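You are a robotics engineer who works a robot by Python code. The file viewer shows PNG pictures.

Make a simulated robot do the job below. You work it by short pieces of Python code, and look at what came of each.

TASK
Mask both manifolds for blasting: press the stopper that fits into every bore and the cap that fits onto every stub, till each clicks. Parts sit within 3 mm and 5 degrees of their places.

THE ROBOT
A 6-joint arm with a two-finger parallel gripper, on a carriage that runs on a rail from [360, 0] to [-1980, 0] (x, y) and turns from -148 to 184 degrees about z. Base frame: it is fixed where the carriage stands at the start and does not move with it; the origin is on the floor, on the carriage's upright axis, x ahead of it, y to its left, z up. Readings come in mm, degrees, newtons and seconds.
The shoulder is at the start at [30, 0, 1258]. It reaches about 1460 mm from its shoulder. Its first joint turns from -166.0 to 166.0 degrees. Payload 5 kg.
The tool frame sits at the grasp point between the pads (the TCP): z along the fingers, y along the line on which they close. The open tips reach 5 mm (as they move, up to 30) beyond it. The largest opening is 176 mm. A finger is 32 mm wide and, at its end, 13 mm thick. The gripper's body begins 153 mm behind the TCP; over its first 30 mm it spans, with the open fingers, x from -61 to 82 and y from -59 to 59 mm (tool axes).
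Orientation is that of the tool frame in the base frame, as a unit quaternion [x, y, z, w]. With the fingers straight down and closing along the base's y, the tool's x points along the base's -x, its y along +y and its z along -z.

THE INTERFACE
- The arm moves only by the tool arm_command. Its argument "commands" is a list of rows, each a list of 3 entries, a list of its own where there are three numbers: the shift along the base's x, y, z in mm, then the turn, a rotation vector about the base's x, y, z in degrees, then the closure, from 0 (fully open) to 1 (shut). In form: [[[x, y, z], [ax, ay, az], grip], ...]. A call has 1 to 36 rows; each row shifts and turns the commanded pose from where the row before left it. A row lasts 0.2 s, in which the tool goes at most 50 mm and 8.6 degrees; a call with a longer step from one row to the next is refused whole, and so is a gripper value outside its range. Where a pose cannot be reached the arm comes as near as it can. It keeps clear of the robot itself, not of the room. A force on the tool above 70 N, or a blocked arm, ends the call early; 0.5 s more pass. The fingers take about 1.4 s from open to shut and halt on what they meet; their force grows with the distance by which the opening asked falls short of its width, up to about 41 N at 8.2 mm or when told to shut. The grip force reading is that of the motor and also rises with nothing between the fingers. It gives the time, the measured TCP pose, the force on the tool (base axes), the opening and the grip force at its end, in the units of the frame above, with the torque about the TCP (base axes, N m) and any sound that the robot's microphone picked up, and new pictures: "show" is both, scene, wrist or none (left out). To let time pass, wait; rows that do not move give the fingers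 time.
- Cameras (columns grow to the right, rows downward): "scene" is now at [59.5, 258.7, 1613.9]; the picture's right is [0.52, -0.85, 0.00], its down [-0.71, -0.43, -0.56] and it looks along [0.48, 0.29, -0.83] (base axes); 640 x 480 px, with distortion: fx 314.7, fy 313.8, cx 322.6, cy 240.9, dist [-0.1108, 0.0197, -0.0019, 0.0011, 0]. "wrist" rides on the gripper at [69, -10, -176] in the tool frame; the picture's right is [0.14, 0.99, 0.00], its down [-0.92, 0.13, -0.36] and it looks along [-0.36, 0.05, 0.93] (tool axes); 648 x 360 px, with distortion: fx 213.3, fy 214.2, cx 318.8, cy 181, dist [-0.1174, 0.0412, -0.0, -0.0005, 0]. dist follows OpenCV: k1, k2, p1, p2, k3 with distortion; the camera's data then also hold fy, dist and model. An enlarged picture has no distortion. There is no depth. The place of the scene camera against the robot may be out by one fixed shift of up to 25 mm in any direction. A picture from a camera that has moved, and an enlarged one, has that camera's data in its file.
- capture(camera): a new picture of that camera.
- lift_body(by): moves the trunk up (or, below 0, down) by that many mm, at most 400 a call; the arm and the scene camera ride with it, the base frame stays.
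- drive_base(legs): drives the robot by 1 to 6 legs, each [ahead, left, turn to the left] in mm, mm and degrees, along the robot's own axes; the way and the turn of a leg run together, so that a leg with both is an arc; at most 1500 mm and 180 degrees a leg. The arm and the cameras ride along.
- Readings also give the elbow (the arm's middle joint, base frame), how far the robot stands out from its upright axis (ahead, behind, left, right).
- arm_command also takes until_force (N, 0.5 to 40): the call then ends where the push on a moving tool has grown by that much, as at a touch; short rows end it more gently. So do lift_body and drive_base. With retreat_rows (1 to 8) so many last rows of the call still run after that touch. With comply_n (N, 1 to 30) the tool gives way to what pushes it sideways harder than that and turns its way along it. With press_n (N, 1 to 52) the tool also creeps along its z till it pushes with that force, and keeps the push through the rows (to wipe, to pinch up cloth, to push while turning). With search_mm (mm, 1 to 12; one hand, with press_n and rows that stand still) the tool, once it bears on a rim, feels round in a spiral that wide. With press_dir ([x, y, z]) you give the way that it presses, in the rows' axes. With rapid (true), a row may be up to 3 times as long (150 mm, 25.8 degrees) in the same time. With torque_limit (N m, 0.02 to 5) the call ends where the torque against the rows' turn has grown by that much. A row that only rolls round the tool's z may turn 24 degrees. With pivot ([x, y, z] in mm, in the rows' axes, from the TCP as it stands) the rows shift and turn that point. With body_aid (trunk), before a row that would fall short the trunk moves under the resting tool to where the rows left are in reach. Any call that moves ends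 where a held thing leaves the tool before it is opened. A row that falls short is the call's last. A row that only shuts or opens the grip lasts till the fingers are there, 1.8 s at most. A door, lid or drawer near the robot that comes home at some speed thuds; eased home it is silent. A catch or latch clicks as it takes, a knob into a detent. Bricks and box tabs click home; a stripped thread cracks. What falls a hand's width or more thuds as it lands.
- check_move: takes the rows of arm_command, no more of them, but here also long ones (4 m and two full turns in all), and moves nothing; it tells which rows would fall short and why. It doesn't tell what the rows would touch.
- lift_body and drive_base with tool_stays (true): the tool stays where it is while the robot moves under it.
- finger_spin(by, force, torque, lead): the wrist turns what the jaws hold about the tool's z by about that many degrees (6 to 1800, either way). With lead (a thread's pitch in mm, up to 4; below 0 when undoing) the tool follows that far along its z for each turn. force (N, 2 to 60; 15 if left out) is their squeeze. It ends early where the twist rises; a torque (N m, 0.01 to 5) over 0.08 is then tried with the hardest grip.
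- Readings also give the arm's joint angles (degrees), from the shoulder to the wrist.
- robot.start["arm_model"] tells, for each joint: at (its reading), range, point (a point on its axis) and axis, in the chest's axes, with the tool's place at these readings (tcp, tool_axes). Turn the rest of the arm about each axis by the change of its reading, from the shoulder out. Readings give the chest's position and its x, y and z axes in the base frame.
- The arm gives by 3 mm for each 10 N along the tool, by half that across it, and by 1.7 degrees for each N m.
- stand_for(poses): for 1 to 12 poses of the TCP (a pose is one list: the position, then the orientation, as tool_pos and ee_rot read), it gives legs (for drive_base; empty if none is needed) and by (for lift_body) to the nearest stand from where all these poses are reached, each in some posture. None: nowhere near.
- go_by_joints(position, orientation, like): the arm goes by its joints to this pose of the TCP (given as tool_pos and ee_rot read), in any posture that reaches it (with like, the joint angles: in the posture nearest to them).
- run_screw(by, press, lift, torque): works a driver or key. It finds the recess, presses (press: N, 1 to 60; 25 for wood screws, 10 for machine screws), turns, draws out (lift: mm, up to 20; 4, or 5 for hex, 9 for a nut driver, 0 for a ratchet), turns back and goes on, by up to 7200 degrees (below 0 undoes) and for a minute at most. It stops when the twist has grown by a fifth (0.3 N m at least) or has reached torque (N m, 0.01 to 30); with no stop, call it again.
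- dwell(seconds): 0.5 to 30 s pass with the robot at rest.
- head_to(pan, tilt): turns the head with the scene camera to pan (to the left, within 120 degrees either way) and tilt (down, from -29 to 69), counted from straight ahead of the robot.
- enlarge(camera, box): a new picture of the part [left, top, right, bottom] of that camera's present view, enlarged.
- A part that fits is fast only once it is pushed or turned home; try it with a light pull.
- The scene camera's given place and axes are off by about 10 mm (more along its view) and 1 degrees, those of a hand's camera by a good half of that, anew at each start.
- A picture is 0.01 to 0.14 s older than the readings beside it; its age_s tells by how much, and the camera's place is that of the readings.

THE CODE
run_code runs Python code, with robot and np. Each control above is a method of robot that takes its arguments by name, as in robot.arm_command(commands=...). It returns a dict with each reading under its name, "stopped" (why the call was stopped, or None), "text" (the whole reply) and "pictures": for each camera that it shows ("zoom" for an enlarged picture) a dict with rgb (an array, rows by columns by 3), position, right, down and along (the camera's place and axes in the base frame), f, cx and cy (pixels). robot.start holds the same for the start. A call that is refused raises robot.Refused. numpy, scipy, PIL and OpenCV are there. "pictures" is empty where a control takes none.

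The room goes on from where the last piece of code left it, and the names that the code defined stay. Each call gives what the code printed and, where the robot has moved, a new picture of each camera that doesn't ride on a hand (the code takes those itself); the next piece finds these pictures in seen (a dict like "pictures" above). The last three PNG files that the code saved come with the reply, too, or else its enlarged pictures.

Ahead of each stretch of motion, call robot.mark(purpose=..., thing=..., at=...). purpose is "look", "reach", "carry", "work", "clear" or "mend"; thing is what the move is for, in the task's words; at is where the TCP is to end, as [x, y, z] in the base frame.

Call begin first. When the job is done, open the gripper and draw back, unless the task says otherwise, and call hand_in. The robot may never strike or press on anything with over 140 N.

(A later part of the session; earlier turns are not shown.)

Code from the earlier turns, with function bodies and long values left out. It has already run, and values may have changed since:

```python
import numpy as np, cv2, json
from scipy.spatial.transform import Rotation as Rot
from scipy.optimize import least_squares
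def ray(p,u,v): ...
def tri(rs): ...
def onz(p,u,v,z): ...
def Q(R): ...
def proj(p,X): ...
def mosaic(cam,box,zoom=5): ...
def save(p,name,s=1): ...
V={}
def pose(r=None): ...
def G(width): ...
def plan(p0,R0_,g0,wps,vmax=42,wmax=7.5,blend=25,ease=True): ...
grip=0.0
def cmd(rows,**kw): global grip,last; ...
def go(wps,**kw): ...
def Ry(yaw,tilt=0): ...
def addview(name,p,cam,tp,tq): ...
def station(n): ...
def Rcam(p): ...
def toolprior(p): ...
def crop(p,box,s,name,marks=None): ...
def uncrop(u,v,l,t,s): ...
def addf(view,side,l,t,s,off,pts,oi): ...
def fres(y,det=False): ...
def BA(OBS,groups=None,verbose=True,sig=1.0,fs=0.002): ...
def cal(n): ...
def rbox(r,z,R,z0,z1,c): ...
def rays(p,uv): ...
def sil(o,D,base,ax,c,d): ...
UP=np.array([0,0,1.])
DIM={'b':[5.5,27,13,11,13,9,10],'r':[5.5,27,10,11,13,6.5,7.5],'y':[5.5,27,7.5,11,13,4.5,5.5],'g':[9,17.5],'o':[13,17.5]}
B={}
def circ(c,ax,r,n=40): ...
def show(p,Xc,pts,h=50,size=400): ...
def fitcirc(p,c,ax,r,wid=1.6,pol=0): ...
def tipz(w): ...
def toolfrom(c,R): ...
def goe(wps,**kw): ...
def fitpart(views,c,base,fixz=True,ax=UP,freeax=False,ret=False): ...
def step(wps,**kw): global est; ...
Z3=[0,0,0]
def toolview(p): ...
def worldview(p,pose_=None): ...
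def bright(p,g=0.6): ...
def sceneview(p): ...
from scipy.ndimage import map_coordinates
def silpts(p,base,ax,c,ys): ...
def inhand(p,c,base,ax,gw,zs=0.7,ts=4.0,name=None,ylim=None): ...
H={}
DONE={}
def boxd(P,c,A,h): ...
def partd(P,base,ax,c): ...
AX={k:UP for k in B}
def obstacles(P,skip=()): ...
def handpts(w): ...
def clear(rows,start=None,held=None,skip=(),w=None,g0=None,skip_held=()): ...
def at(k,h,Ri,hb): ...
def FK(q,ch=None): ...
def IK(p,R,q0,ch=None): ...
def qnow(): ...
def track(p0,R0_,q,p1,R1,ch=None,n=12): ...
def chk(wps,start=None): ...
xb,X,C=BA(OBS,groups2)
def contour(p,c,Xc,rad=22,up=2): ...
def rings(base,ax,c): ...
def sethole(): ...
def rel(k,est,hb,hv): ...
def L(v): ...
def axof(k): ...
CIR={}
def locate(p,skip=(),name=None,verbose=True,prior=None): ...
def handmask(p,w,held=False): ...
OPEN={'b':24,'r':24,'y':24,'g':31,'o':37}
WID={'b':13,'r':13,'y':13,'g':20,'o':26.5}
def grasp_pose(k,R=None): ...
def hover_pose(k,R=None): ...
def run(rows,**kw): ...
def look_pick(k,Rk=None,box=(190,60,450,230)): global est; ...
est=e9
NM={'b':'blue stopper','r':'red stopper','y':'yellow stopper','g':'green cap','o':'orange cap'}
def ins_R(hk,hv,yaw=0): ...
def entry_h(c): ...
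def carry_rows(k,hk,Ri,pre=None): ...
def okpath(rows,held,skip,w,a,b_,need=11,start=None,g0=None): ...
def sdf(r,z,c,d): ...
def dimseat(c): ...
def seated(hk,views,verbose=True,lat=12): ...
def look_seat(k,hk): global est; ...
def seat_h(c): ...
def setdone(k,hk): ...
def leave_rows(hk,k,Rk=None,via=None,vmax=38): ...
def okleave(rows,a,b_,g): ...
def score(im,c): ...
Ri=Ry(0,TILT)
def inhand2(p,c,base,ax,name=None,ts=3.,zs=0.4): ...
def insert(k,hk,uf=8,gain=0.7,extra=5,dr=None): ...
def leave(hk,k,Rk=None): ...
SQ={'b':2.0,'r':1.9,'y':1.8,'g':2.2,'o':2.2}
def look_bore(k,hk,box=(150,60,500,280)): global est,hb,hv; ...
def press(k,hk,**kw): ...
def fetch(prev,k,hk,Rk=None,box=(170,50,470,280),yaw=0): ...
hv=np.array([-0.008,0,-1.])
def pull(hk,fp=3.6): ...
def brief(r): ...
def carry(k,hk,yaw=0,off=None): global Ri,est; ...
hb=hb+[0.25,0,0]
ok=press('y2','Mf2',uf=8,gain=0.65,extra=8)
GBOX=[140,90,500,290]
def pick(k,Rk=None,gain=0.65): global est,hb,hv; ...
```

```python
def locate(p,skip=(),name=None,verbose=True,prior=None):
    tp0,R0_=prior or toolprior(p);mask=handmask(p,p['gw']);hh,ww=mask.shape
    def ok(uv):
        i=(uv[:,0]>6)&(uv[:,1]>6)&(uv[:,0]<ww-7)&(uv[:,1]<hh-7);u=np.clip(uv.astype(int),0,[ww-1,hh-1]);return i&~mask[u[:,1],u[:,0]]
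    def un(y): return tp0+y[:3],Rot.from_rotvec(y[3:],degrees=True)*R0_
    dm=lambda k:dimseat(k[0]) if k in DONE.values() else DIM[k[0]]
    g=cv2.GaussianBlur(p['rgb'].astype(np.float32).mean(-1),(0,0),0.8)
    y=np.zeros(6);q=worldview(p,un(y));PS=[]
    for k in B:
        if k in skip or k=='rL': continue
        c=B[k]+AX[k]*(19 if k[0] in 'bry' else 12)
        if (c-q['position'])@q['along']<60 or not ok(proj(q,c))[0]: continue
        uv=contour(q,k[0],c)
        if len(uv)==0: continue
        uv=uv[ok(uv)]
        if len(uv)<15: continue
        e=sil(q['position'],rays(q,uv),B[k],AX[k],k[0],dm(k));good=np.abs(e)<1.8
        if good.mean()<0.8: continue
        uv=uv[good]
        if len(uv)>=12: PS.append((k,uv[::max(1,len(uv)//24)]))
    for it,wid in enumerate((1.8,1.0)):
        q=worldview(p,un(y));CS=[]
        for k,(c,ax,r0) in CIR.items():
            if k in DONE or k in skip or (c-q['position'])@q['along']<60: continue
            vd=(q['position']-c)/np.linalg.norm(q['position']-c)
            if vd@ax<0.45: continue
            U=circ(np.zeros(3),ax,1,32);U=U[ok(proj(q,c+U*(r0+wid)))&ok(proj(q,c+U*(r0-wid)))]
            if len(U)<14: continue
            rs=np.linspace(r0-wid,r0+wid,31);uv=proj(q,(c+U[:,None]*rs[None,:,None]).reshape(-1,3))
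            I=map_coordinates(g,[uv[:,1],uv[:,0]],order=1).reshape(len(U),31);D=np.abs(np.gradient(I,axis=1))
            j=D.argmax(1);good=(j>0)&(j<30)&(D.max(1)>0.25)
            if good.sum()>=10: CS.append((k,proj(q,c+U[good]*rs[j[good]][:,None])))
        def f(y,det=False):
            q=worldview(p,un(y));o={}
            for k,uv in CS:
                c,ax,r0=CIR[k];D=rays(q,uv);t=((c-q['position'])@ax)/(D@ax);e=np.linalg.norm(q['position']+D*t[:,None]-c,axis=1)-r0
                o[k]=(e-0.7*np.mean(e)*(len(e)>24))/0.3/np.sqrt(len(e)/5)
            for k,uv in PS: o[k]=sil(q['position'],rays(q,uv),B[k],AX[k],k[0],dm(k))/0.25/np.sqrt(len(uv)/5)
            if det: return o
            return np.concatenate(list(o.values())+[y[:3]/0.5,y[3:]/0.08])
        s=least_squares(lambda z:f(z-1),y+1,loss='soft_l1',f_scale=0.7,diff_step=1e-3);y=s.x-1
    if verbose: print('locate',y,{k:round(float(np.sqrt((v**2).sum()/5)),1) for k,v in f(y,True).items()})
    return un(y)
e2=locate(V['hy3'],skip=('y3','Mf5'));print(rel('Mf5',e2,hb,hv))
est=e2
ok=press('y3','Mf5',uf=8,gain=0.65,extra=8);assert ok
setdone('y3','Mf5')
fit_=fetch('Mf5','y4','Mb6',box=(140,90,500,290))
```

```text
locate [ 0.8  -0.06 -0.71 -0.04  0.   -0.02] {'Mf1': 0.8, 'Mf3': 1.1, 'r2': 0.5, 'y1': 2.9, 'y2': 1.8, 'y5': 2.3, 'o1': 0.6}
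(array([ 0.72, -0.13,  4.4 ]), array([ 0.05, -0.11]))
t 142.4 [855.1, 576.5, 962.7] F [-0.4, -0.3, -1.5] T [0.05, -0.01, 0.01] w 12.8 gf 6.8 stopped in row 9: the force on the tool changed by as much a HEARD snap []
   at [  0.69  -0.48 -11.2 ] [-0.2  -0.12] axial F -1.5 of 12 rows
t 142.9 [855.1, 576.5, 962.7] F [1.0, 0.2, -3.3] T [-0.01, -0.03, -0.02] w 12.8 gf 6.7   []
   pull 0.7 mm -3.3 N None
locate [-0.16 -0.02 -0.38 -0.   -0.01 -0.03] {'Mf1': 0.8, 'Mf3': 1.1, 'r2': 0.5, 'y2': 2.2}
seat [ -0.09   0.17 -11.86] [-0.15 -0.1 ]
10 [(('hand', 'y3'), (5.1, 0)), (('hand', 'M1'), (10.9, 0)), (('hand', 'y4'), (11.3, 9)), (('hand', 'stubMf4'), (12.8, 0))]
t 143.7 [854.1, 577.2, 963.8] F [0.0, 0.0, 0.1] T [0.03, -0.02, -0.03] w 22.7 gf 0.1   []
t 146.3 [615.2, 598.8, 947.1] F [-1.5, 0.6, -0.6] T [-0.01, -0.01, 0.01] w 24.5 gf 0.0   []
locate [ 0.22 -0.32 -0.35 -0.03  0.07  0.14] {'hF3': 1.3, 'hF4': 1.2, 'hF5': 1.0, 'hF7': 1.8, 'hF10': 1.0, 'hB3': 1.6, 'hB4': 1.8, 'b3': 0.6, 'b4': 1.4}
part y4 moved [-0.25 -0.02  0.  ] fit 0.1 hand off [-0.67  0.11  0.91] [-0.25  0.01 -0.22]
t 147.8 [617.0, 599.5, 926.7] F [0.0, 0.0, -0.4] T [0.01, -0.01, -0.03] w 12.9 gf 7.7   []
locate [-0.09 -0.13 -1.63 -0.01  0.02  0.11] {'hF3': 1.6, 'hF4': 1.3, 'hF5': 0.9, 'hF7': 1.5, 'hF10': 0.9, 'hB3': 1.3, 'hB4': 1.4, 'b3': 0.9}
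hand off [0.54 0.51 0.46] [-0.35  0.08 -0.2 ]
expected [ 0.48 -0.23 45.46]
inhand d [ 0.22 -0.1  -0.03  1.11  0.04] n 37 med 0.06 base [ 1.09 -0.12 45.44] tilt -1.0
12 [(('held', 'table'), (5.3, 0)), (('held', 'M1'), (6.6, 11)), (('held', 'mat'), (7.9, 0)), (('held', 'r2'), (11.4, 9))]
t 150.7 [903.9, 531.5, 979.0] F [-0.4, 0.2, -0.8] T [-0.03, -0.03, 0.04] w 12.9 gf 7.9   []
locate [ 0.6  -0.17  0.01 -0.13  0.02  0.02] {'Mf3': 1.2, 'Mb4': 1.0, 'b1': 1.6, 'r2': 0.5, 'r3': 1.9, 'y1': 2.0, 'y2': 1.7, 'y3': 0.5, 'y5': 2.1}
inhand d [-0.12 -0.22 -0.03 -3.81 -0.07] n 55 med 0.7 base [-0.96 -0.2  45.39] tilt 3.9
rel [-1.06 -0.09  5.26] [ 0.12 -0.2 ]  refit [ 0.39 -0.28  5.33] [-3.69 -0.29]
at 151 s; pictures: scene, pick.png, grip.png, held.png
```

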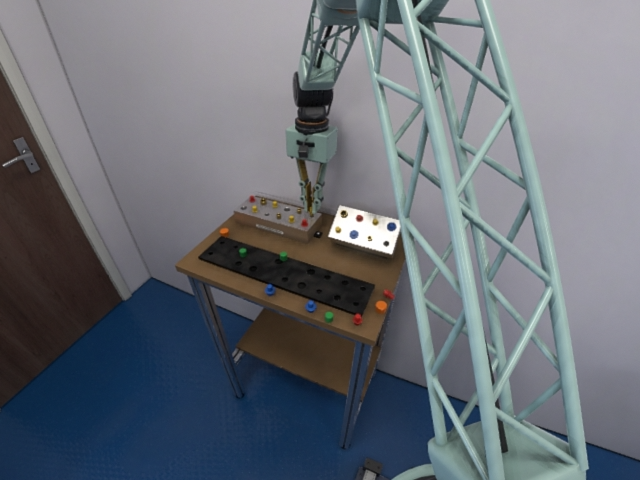

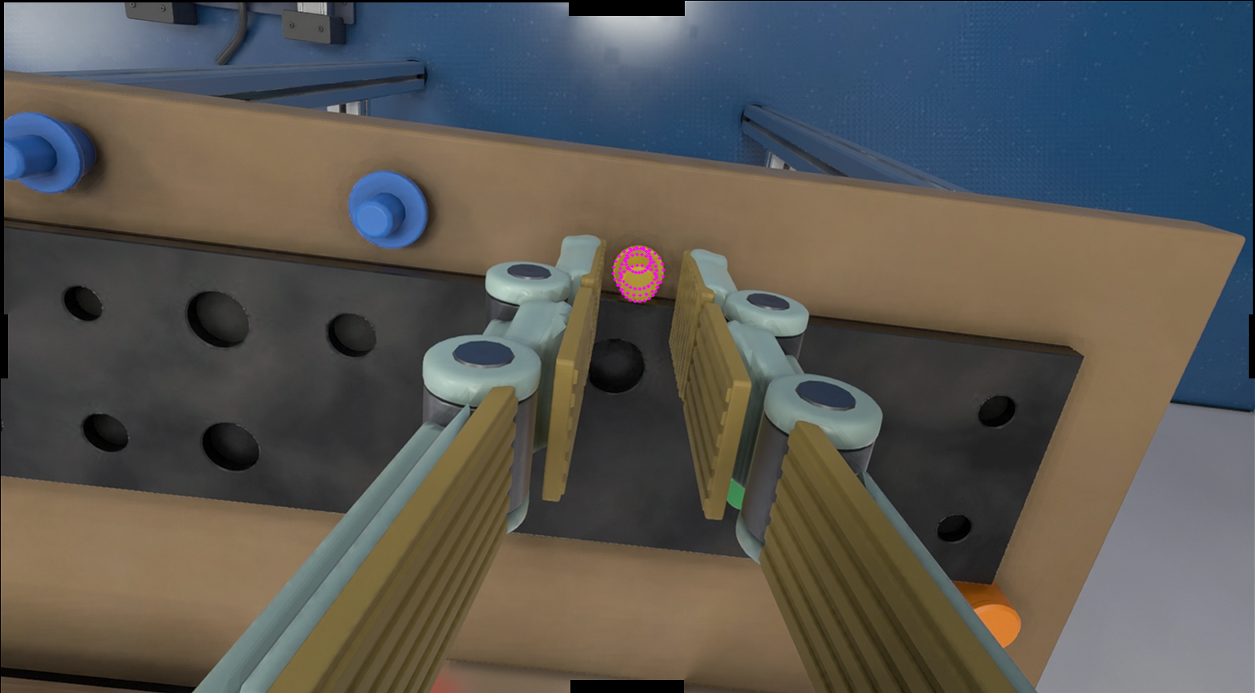

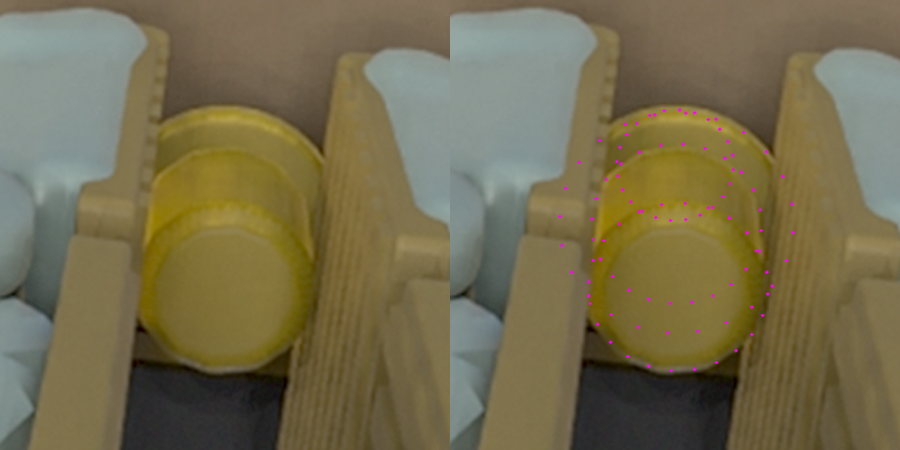

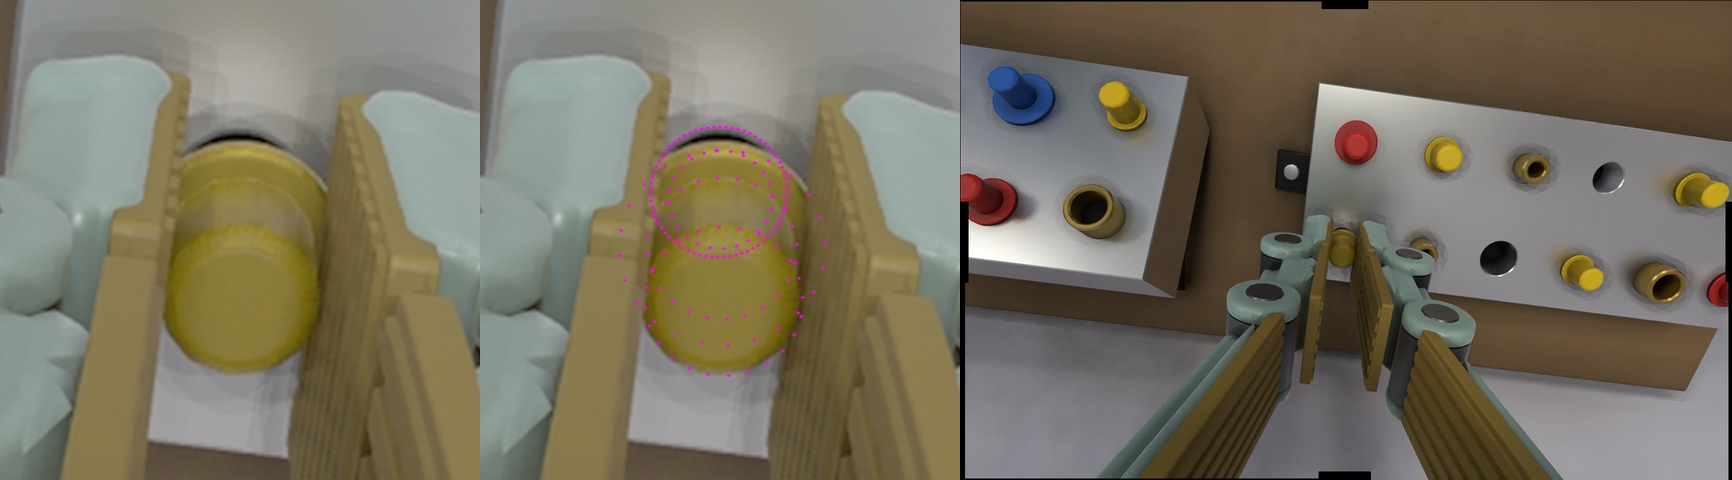

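```python
hb=hb+[0.3,0,0]
ok=press('y4','Mb6',uf=8,gain=0.65,extra=8);assert ok
setdone('y4','Mb6')
fit_=fetch('Mb6','b3','Mf1',box=(140,90,500,290))
```

```text
t 152.9 [906.1, 532.1, 963.5] F [0.6, 0.0, -0.7] T [-0.03, 0.0, 0.0] w 12.9 gf 8.0 stopped in row 9: the force on the tool changed by as much a HEARD snap []
   at [ -0.16   0.45 -10.62] [ 0.04 -0.34] axial F -0.7 of 12 rows
t 153.4 [906.1, 532.1, 963.5] F [0.1, -1.5, -0.2] T [-0.05, 0.0, 0.0] w 12.9 gf 7.8   []
   pull 0.9 mm -0.2 N None
locate [-0.05 -0.39 -0.34 -0.01  0.02  0.06] {'Mf3': 0.9, 'Mb4': 0.8, 'r2': 0.5, 'y1': 2.3, 'y3': 0.4, 'y5': 2.3}
seat [ -0.44   0.31 -10.68] [ 0.02 -0.3 ]
11 [(('hand', 'y4'), (5.0, 0)), (('hand', 'M1'), (11.3, 0)), (('hand', 'b3'), (11.3, 10)), (('hand', 'stubMb5'), (12.9, 0))]
t 154.4 [906.3, 532.6, 963.6] F [0.7, 0.1, 0.0] T [-0.02, -0.02, -0.02] w 22.3 gf 0.2   []
t 157.1 [604.7, 509.9, 949.2] F [0.2, 0.3, 0.1] T [0.08, -0.04, 0.01] w 24.5 gf 0.1   []
locate [ 0.64 -0.8  -0.72 -0.02  0.02 -0.02] {'hF1': 1.2, 'hF2': 1.3, 'hF3': 1.6, 'hF8': 1.9, 'hF10': 1.7, 'hB1': 1.6, 'hB2': 1.7, 'hB9': 1.6, 'b4': 0.9, 'g1': 0.6, 'g2': 1.7, 'g3': 1.0, 'o1': 1.9}
part b3 moved [-0.12 -0.    0.  ] fit 0.08 hand off [-0.48 -0.04  1.39] [-0.05 -0.24 -0.19]
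t 158.5 [605.8, 509.3, 924.9] F [0.4, 0.4, 0.2] T [0.02, 0.0, 0.02] w 13.2 gf 4.8   []
locate [ 0.29 -1.1  -0.83  0.08  0.1   0.02] {'hF2': 1.6, 'hF3': 1.4, 'hF8': 1.8, 'hB1': 1.3, 'hB2': 1.5, 'hB3': 1.6, 'hB9': 2.1, 'b4': 1.1, 'g1': 0.5, 'g2': 0.4, 'g3': 0.9}
hand off [ 0.66 -0.19 -0.18] [ 0.06  0.02 -0.19]
expected [ 0.65  0.15 44.82]
inhand d [ 0.28 -0.04 -0.08 -1.21  0.01] n 41 med 0.06 base [ 0.5  -0.04 44.74] tilt 1.2
13 [(('held', 'table'), (5.4, 0)), (('held', 'M1'), (6.2, 12)), (('held', 'mat'), (14.5, 0)), (('hand', 'mat'), (14.7, 0))]
t 161.6 [855.0, 759.3, 977.9] F [0.1, -0.3, 0.0] T [-0.01, -0.02, 0.01] w 13.2 gf 4.8   []
locate [ 0.36 -0.84 -1.44 -0.03 -0.01  0.04] {'Mf3': 1.1, 'Mb4': 1.0, 'r1': 0.6, 'y1': 2.2, 'y2': 1.7, 'y3': 1.8, 'o1': 1.3}
inhand d [ 0.27 -0.07 -0.03 -0.33  0.01] n 43 med 0.06 base [ 0.8  -0.07 44.79] tilt 0.4
rel [1.32 1.23 2.25] [-0.04  0.  ]  refit [1.16 1.16 2.28] [-0.37  0.02]
at 162 s; pictures: scene, pick.png, grip.png, held.png
```

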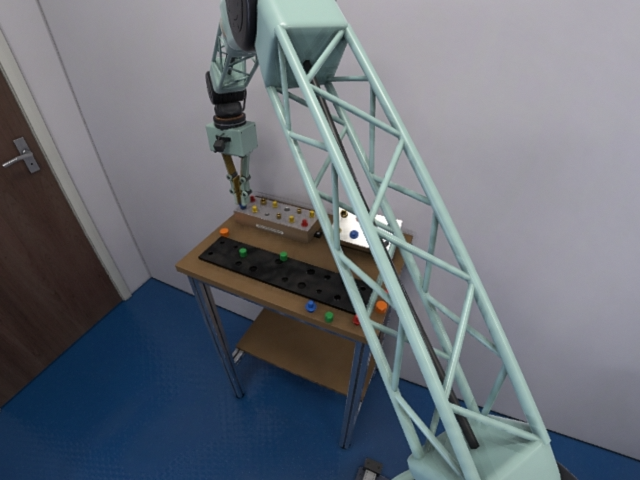

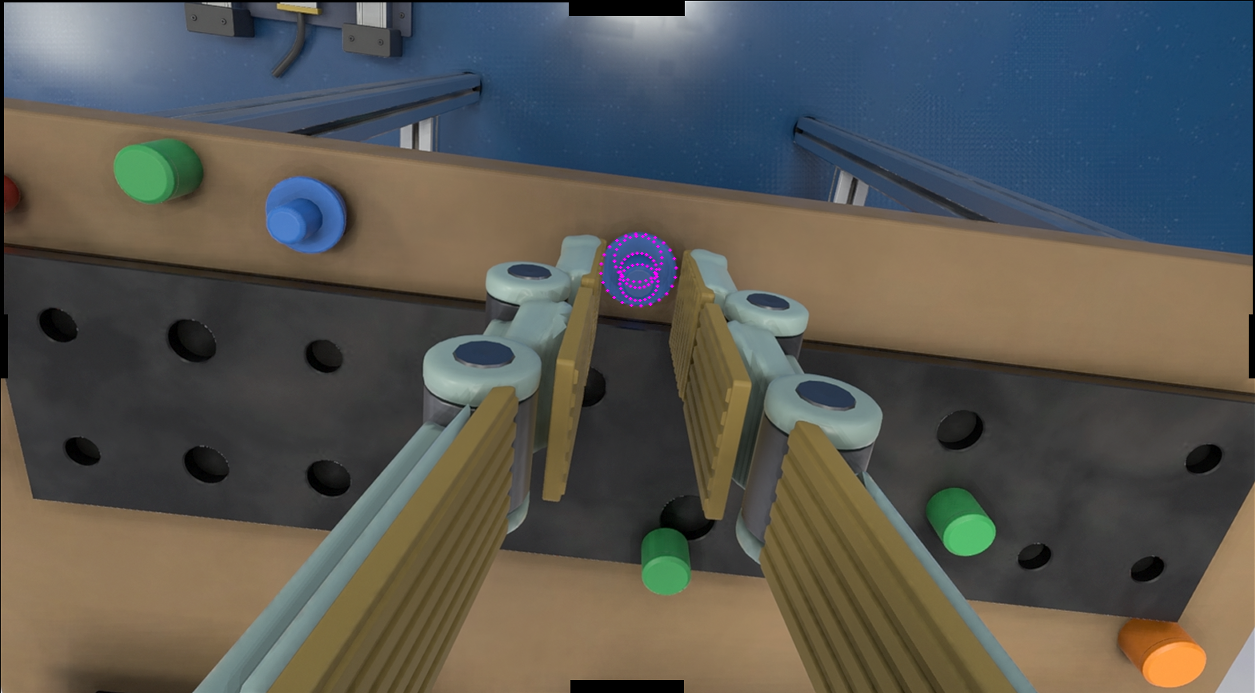

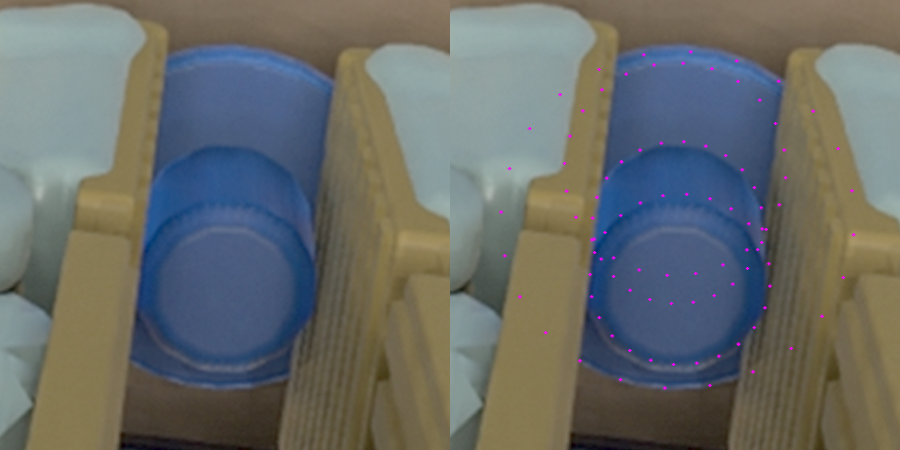

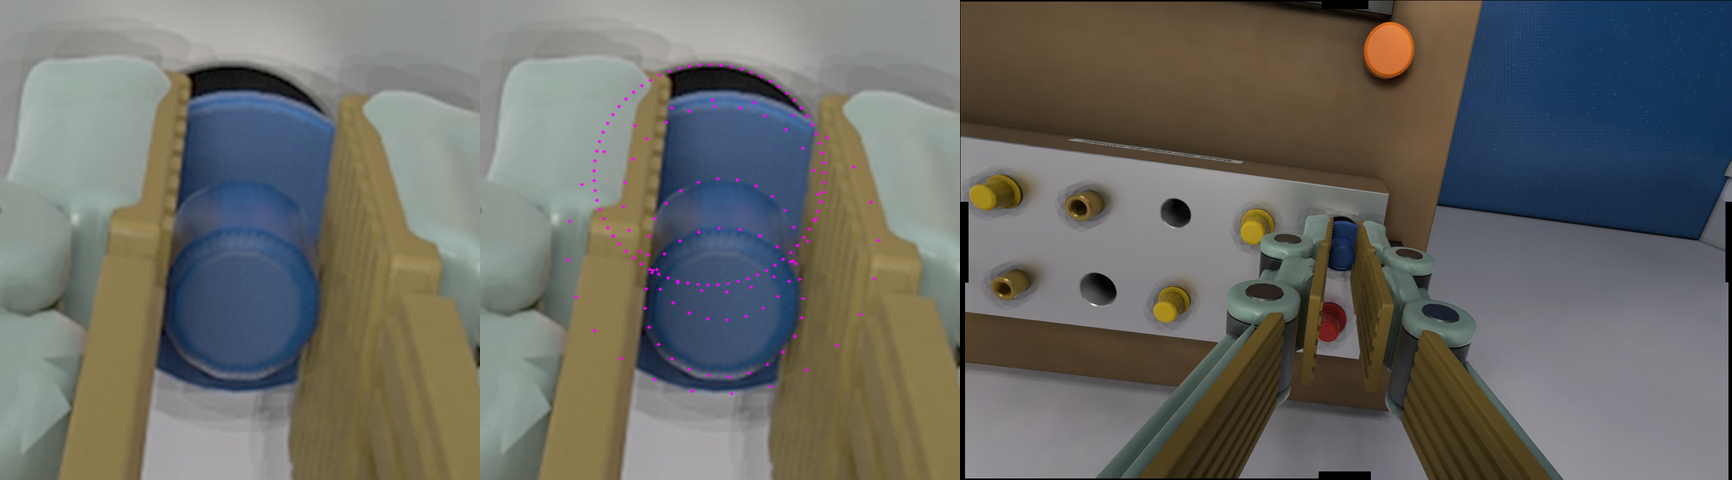

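```python
def press(k,hk,**kw):
    r=insert(k,hk,**kw)
    if r.get('heard')!='snap': print('NO CLEAN SNAP');look_seat(k,hk);return False
    f,r=pull(hk)
    if f>-1.4 and not r.get('heard'): f,r=pull(hk,2.5)
    look_seat(k,hk)
    return (not r.get('heard')) and f<-1.0
ok=press('b3','Mf1',uf=8,gain=0.7,extra=8);assert ok
setdone('b3','Mf1')
SQ.update(b=2.2)
fit_=fetch('Mf1','b4','Mb4',box=(140,90,500,290))
for hk in ('Mb6','Mf5','Mf6','Mb1','Mf1','Mf2'): seated(hk,[V['hwb4']],lat=50)
```

```text
t 164.6 [854.2, 756.4, 960.5] F [0.6, 1.4, 0.4] T [0.0, 0.01, 0.02] w 13.2 gf 4.4 stopped in row 12: the force on the tool changed by as much  HEARD snap []
   at [ -0.    -0.29 -12.97] [-0.14 -0.23] axial F 0.4 of 12 rows
t 165.0 [854.2, 756.4, 960.5] F [-1.7, 2.8, -2.0] T [0.08, -0.03, -0.02] w 13.2 gf 5.2   []
   pull 1.2 mm -2.0 N None
locate [ 0.11  0.4  -0.71 -0.03 -0.01  0.04] {'Mf3': 1.1, 'Mb4': 1.1, 'r1': 0.6, 'y1': 1.8, 'y2': 0.7, 'o1': 1.9}
seat [  0.24   0.29 -13.94] [-0.07 -0.19]
15 [(('hand', 'b3'), (3.3, 0)), (('hand', 'M1'), (7.4, 0)), (('hand', 'y2'), (8.4, 1)), (('hand', 'b4'), (11.3, 14))]
t 165.6 [852.5, 755.7, 961.3] F [-0.3, 0.4, -0.4] T [-0.03, -0.02, -0.01] w 21.7 gf 0.0   []
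t 169.1 [598.6, 390.6, 946.8] F [0.3, -0.3, -0.7] T [-0.01, -0.05, -0.01] w 23.6 gf 0.0   []
locate [ 0.25  0.11 -0.79 -0.08  0.01 -0.05] {'hF3': 1.6, 'hF7': 1.6, 'hF8': 1.3, 'hB3': 1.8, 'r4': 1.1, 'g1': 0.9, 'g3': 0.8, 'o2': 0.9}
part b4 moved [-0.11 -0.01  0.  ] fit 0.1 hand off [-1.03  0.08  0.46] [-0.14  0.18 -0.21]
t 170.6 [600.5, 392.6, 926.3] F [-0.4, -0.1, -0.3] T [0.01, 0.05, 0.02] w 13.2 gf 7.3   []
locate [-0.21 -0.02 -0.45 -0.19  0.16 -0.01] {'hF3': 1.5, 'hF5': 1.6, 'hF7': 1.4, 'hB3': 1.3, 'r4': 1.1, 'g3': 1.0, 'o2': 0.6}
hand off [-0.04  0.78  1.5 ] [-0.23 -0.09 -0.19]
expected [ 0.03 -0.59 46.5 ]
inhand d [ 0.33 -0.03 -0.06 -1.08 -0.01] n 41 med 0.05 base [-0.01 -0.02 46.44] tilt 1.0
15 [(('held', 'table'), (5.2, 0)), (('held', 'M1'), (7.2, 14)), (('held', 'y3'), (17.1, 11)), (('held', 'mat'), (18.6, 0))]
t 174.1 [906.2, 622.4, 981.3] F [0.6, -0.1, 0.5] T [0.04, -0.07, 0.0] w 13.2 gf 6.9   []
locate [ 0.16 -0.52 -1.7  -0.02  0.   -0.05] {'Mf3': 0.8, 'b3': 0.7, 'r1': 3.5, 'r2': 0.7, 'y2': 1.5, 'y3': 0.5, 'y4': 1.7}
inhand d [ 0.34 -0.03 -0.03 -0.51 -0.  ] n 41 med 0.05 base [ 0.19 -0.03 46.47] tilt 0.4
rel [ 1.04 -0.39  4.48] [-0.05 -0.05]  refit [ 0.87 -0.43  4.51] [-0.56 -0.05]
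Mb6 up,u,y [ 0.67 -0.   -0.  ] med 0.12
Mf5 up,u,y [-0.14 -0.    0.  ] med 0.1
Mf6 up,u,y [-0.39  0.    0.  ] med 0.13
Mb1 up,u,y [-0.07 -0.   -0.  ] med 0.14
Mf1 up,u,y [ 0.16  0.   -0.  ] med 0.11
Mf2 up,u,y [ 0.66 -0.    0.  ] med 0.16
at 174 s; pictures: scene, pick.png, grip.png, held.png
```

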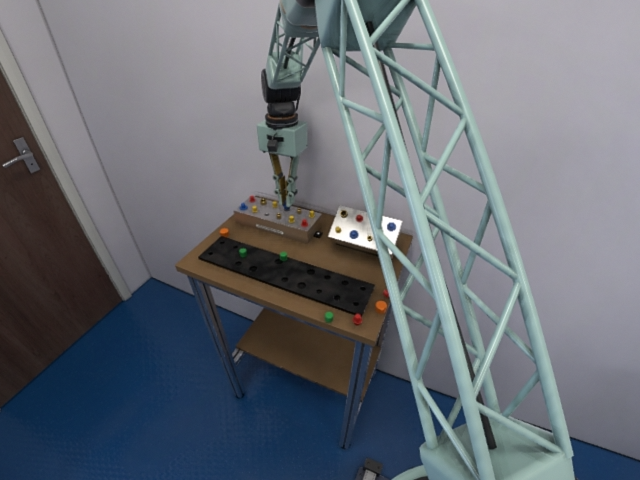

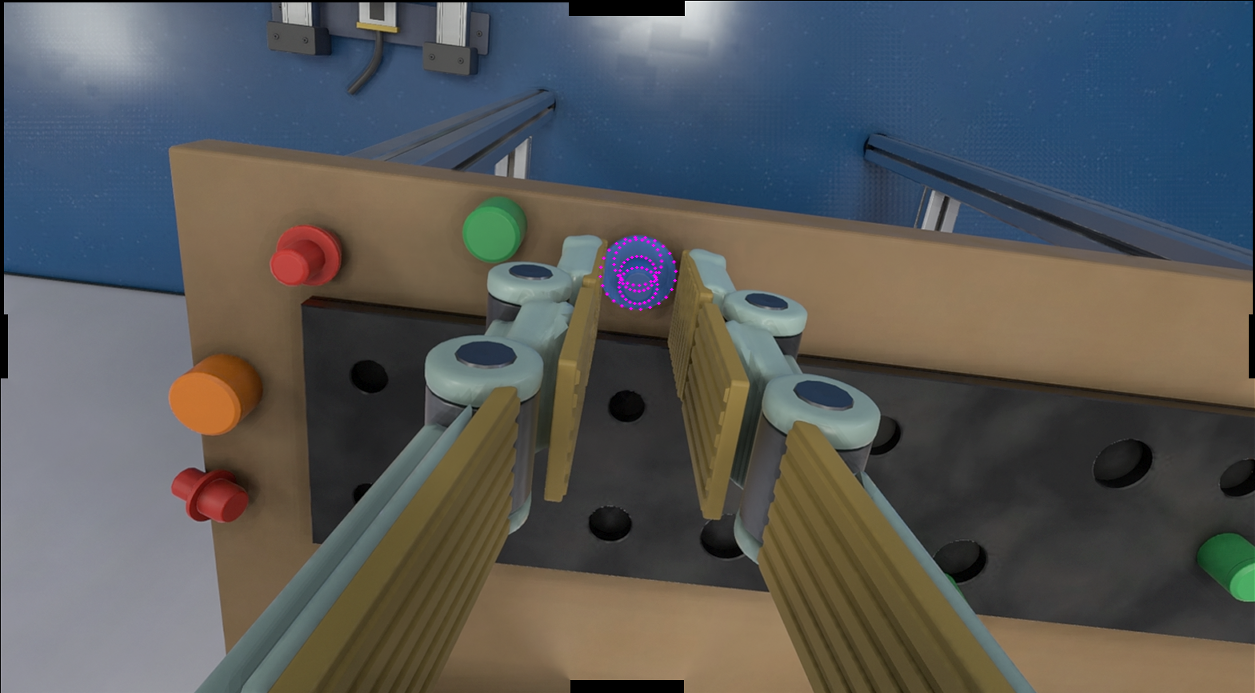

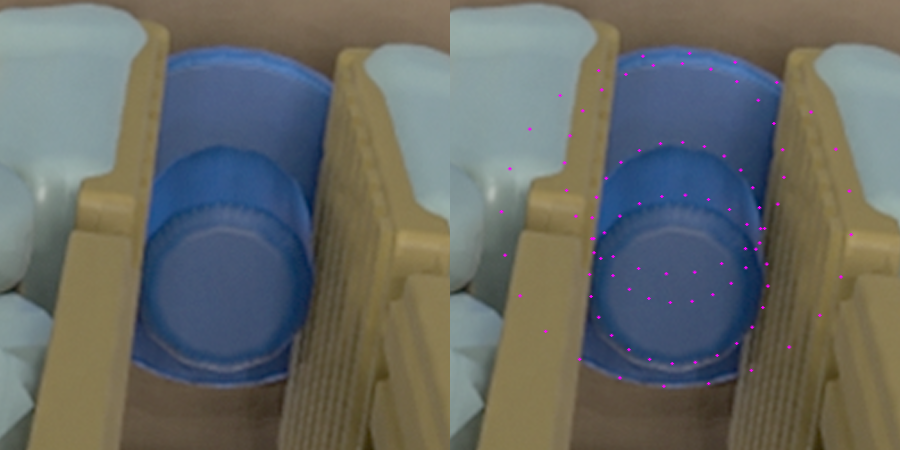

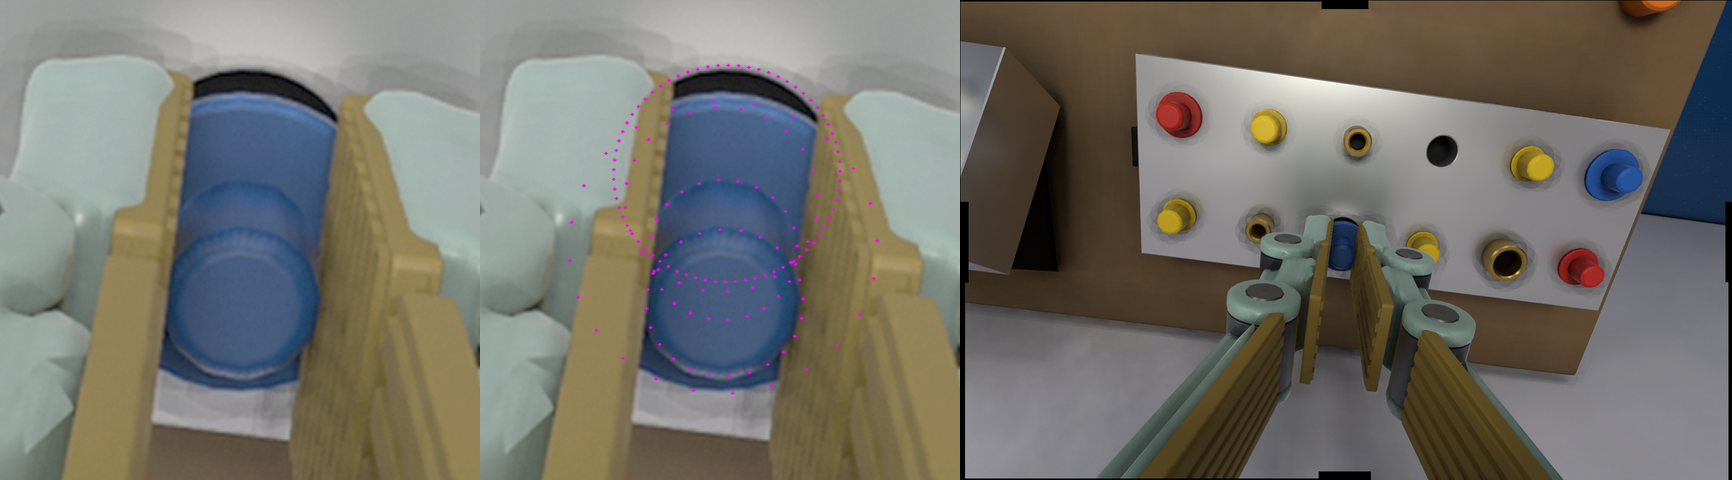

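```python
hb=hb+[0.25,0,0]
ok=press('b4','Mb4',uf=8,gain=0.65,extra=8);assert ok
setdone('b4','Mb4')
fit_=fetch('Mb4','r4','Mf3',box=(170,90,500,290))
```

```text
t 176.7 [904.8, 621.7, 962.7] F [0.6, -0.3, -1.2] T [0.03, -0.01, -0.01] w 13.2 gf 6.8 stopped in row 11: the force on the tool changed by as much  HEARD snap []
   at [ -0.55  -0.27 -12.46] [-0.14 -0.11] axial F -1.2 of 12 rows
t 177.1 [904.8, 621.7, 962.7] F [3.2, -1.8, -2.0] T [-0.04, -0.08, -0.03] w 13.2 gf 7.2   []
   pull 0.7 mm -2.0 N None
locate [ 0.34 -0.19 -0.99 -0.01 -0.   -0.04] {'Mf3': 0.7, 'b3': 0.6, 'r1': 2.5, 'r2': 0.7, 'y2': 1.4, 'y3': 0.5, 'y4': 1.8}
seat [  0.11   0.2  -13.25] [-0.24 -0.07]
15 [(('hand', 'b4'), (5.1, 0)), (('hand', 'M1'), (9.9, 0)), (('hand', 'r4'), (11.3, 14)), (('hand', 'stubMb5'), (13.1, 1))]
t 177.9 [905.3, 622.5, 964.1] F [-0.6, 0.1, -0.7] T [0.02, 0.0, -0.01] w 22.6 gf 0.0   []
t 181.4 [608.4, 273.5, 949.1] F [0.3, -0.2, 0.5] T [0.07, 0.04, -0.02] w 24.3 gf 0.0   []
locate [-0.6  -0.52 -1.25  0.05  0.04  0.02] {'hF3': 1.6, 'hF4': 2.0, 'hF5': 2.0, 'hB1': 1.0, 'g2': 1.0, 'g3': 0.7}
part r4 moved [-0.6   0.02  0.  ] fit 0.13 hand off [-2.3  -0.82  2.44] [ 0.23  0.16 -0.29]
t 183.6 [609.7, 275.4, 925.6] F [-0.7, 0.3, -0.3] T [0.02, 0.0, -0.01] w 13.0 gf 8.2   []
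locate [-0.15 -0.49 -0.05  0.03  0.1  -0.04] {'hF3': 1.7, 'hF4': 1.2, 'hF5': 1.9, 'hB4': 1.6, 'g3': 0.6}
hand off [0.58 0.47 0.78] [-0.24  0.09  0.2 ]
expected [ 0.51 -0.28 45.78]
inhand d [-0.2  -0.1  -0.05  1.87  0.02] n 50 med 0.08 base [ 0.97 -0.11 45.72] tilt -1.8
16 [(('held', 'table'), (5.4, 0)), (('held', 'M1'), (6.8, 15)), (('held', 'stubMf4'), (11.2, 13)), (('held', 'mat'), (13.5, 0))]
t 187.3 [854.1, 669.5, 979.6] F [0.4, 0.0, 0.2] T [0.04, -0.02, 0.02] w 13.0 gf 7.9   []
locate [ 0.13 -0.09 -1.14  0.01  0.04 -0.09] {'b3': 0.7, 'r2': 1.5, 'y1': 2.0, 'y3': 1.4, 'y4': 2.1, 'o1': 0.8}
inhand d [-0.1  -0.17 -0.03  0.74  0.08] n 50 med 0.13 base [ 0.66 -0.2  45.75] tilt -0.6
rel [0.37 2.45 3.96] [-0.03 -0.35]  refit [0.21 2.25 3.99] [ 0.7  -0.27]
at 187 s; pictures: scene, pick.png, grip.png, held.png
```

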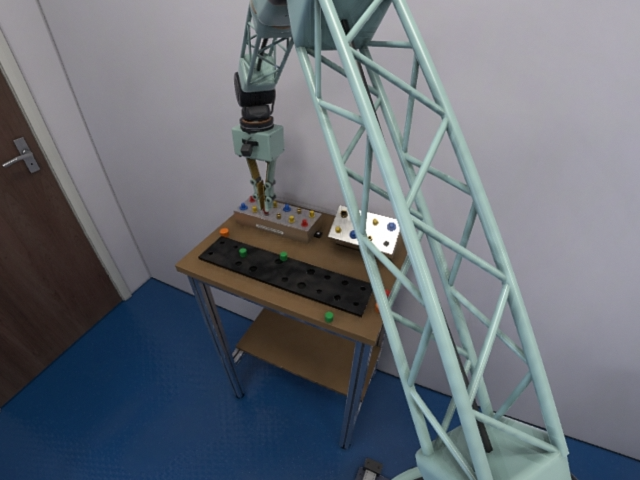

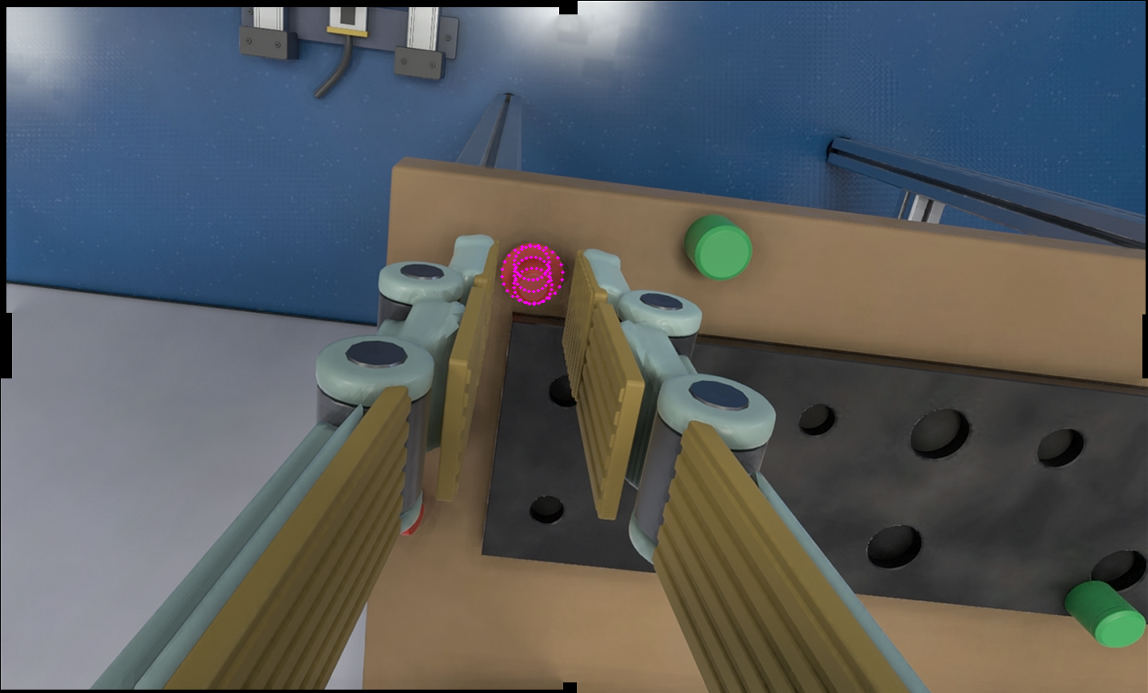

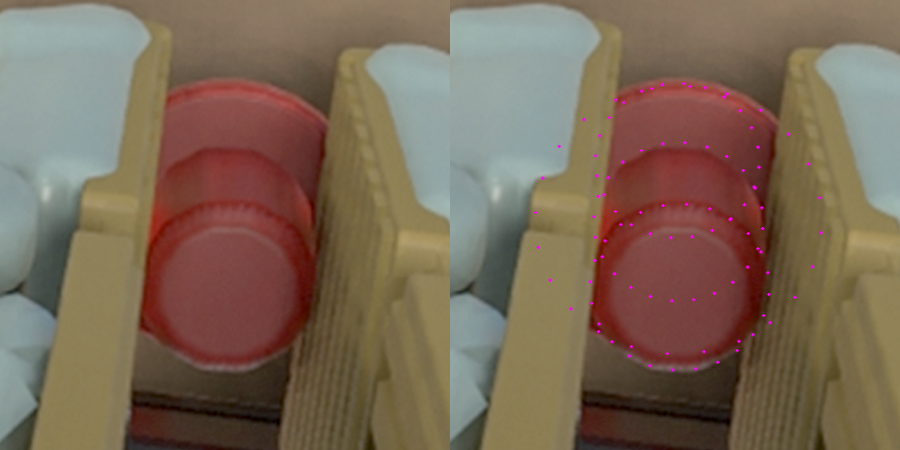

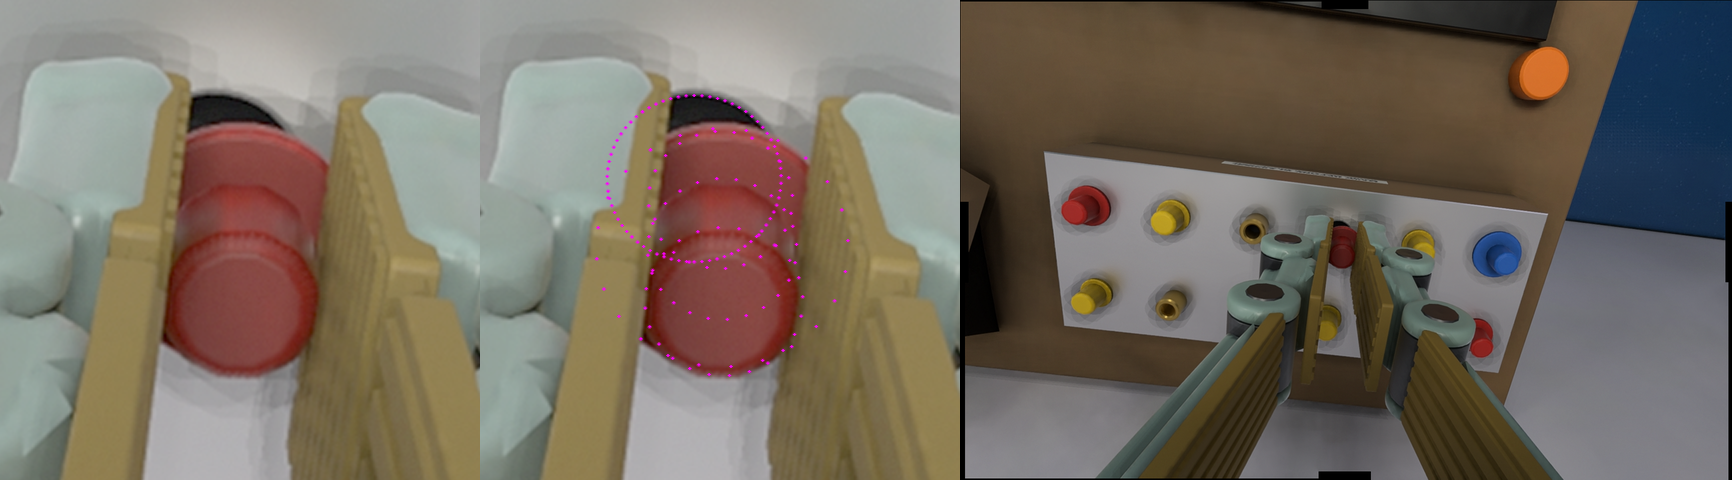

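```python
ok=press('r4','Mf3',uf=8,gain=0.75,extra=8);assert ok
setdone('r4','Mf3')
vsL=[cal('w1'),cal('w2'),cal('s1'),cal('s4'),V['pr3w']]
Bs=dict(B);Ds=dict(DONE)
for n in ('pb2','pb4'):
    vsL.append(worldview(V[n],locate(V[n],skip=tuple(DONE.values()),verbose=False)))
b0=np.array([722,243,892.]);a0=np.array([0,-1.,0])
print(tri([ray(cal('w1'),163,353),ray(cal('w2'),259,290),ray(cal('s1'),1302,897)]))
c0=tri([ray(cal('w1'),163,353),ray(cal('w2'),259,290),ray(cal('s1'),1302,897)])[0]
b_,a_=c0-a0*14,a0
for i in range(2): b_,a_,e=fitpart(vsL,'r',b_,fixz=False,ax=a_,freeax=True);print(b_,a_,e)
ims=[show(bright(v,0.8),b_+a_*14,rings(b_,a_,'r'),int(26*v['f']/np.linalg.norm(v['position']-b_)*1.1),380) for v in vsL]
ims.append(np.zeros_like(ims[0]))
save(np.vstack([np.hstack(ims[:4]),np.hstack(ims[4:])]),'o.png')
print('knob end',b_+a_*28.2,'flange',b_+a_*13.3,'table edge',X['tabFR'],X['tabBR'])
```

```text
t 189.6 [853.8, 668.5, 963.4] F [-1.0, 3.9, -0.4] T [0.05, 0.04, -0.03] w 13.0 gf 8.5 stopped in row 9: the force on the tool changed by as much a HEARD snap []
   at [ -0.67   1.41 -11.02] [ 0.25 -0.  ] axial F -0.4 of 12 rows
t 190.0 [853.9, 668.5, 963.4] F [-4.4, 3.8, -2.2] T [0.09, 0.1, 0.02] w 13.0 gf 8.7   []
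   pull 1.0 mm -2.2 N None
locate [ 0.34 -0.69 -0.03 -0.02  0.03  0.02] {'b3': 0.7, 'r2': 0.9, 'y3': 1.9, 'y4': 2.5, 'o1': 0.7}
seat [ -0.71   0.04 -11.28] [0.48 0.17]
(array([719.41, 227.86, 889.7 ]), [0.3, 0.2, 0.3])
[720.56 240.64 894.01] [-0.07 -0.93 -0.36] 0.1496721858446074
[720.56 240.64 894.01] [-0.07 -0.93 -0.36] 0.14943811662089013
knob end [718.56 214.38 883.93] flange [719.61 228.25 889.25] table edge [579.96 220.37 878.47] [1004.74  219.87  881.  ]
at 190 s; pictures: scene, seat.png, o.png
```

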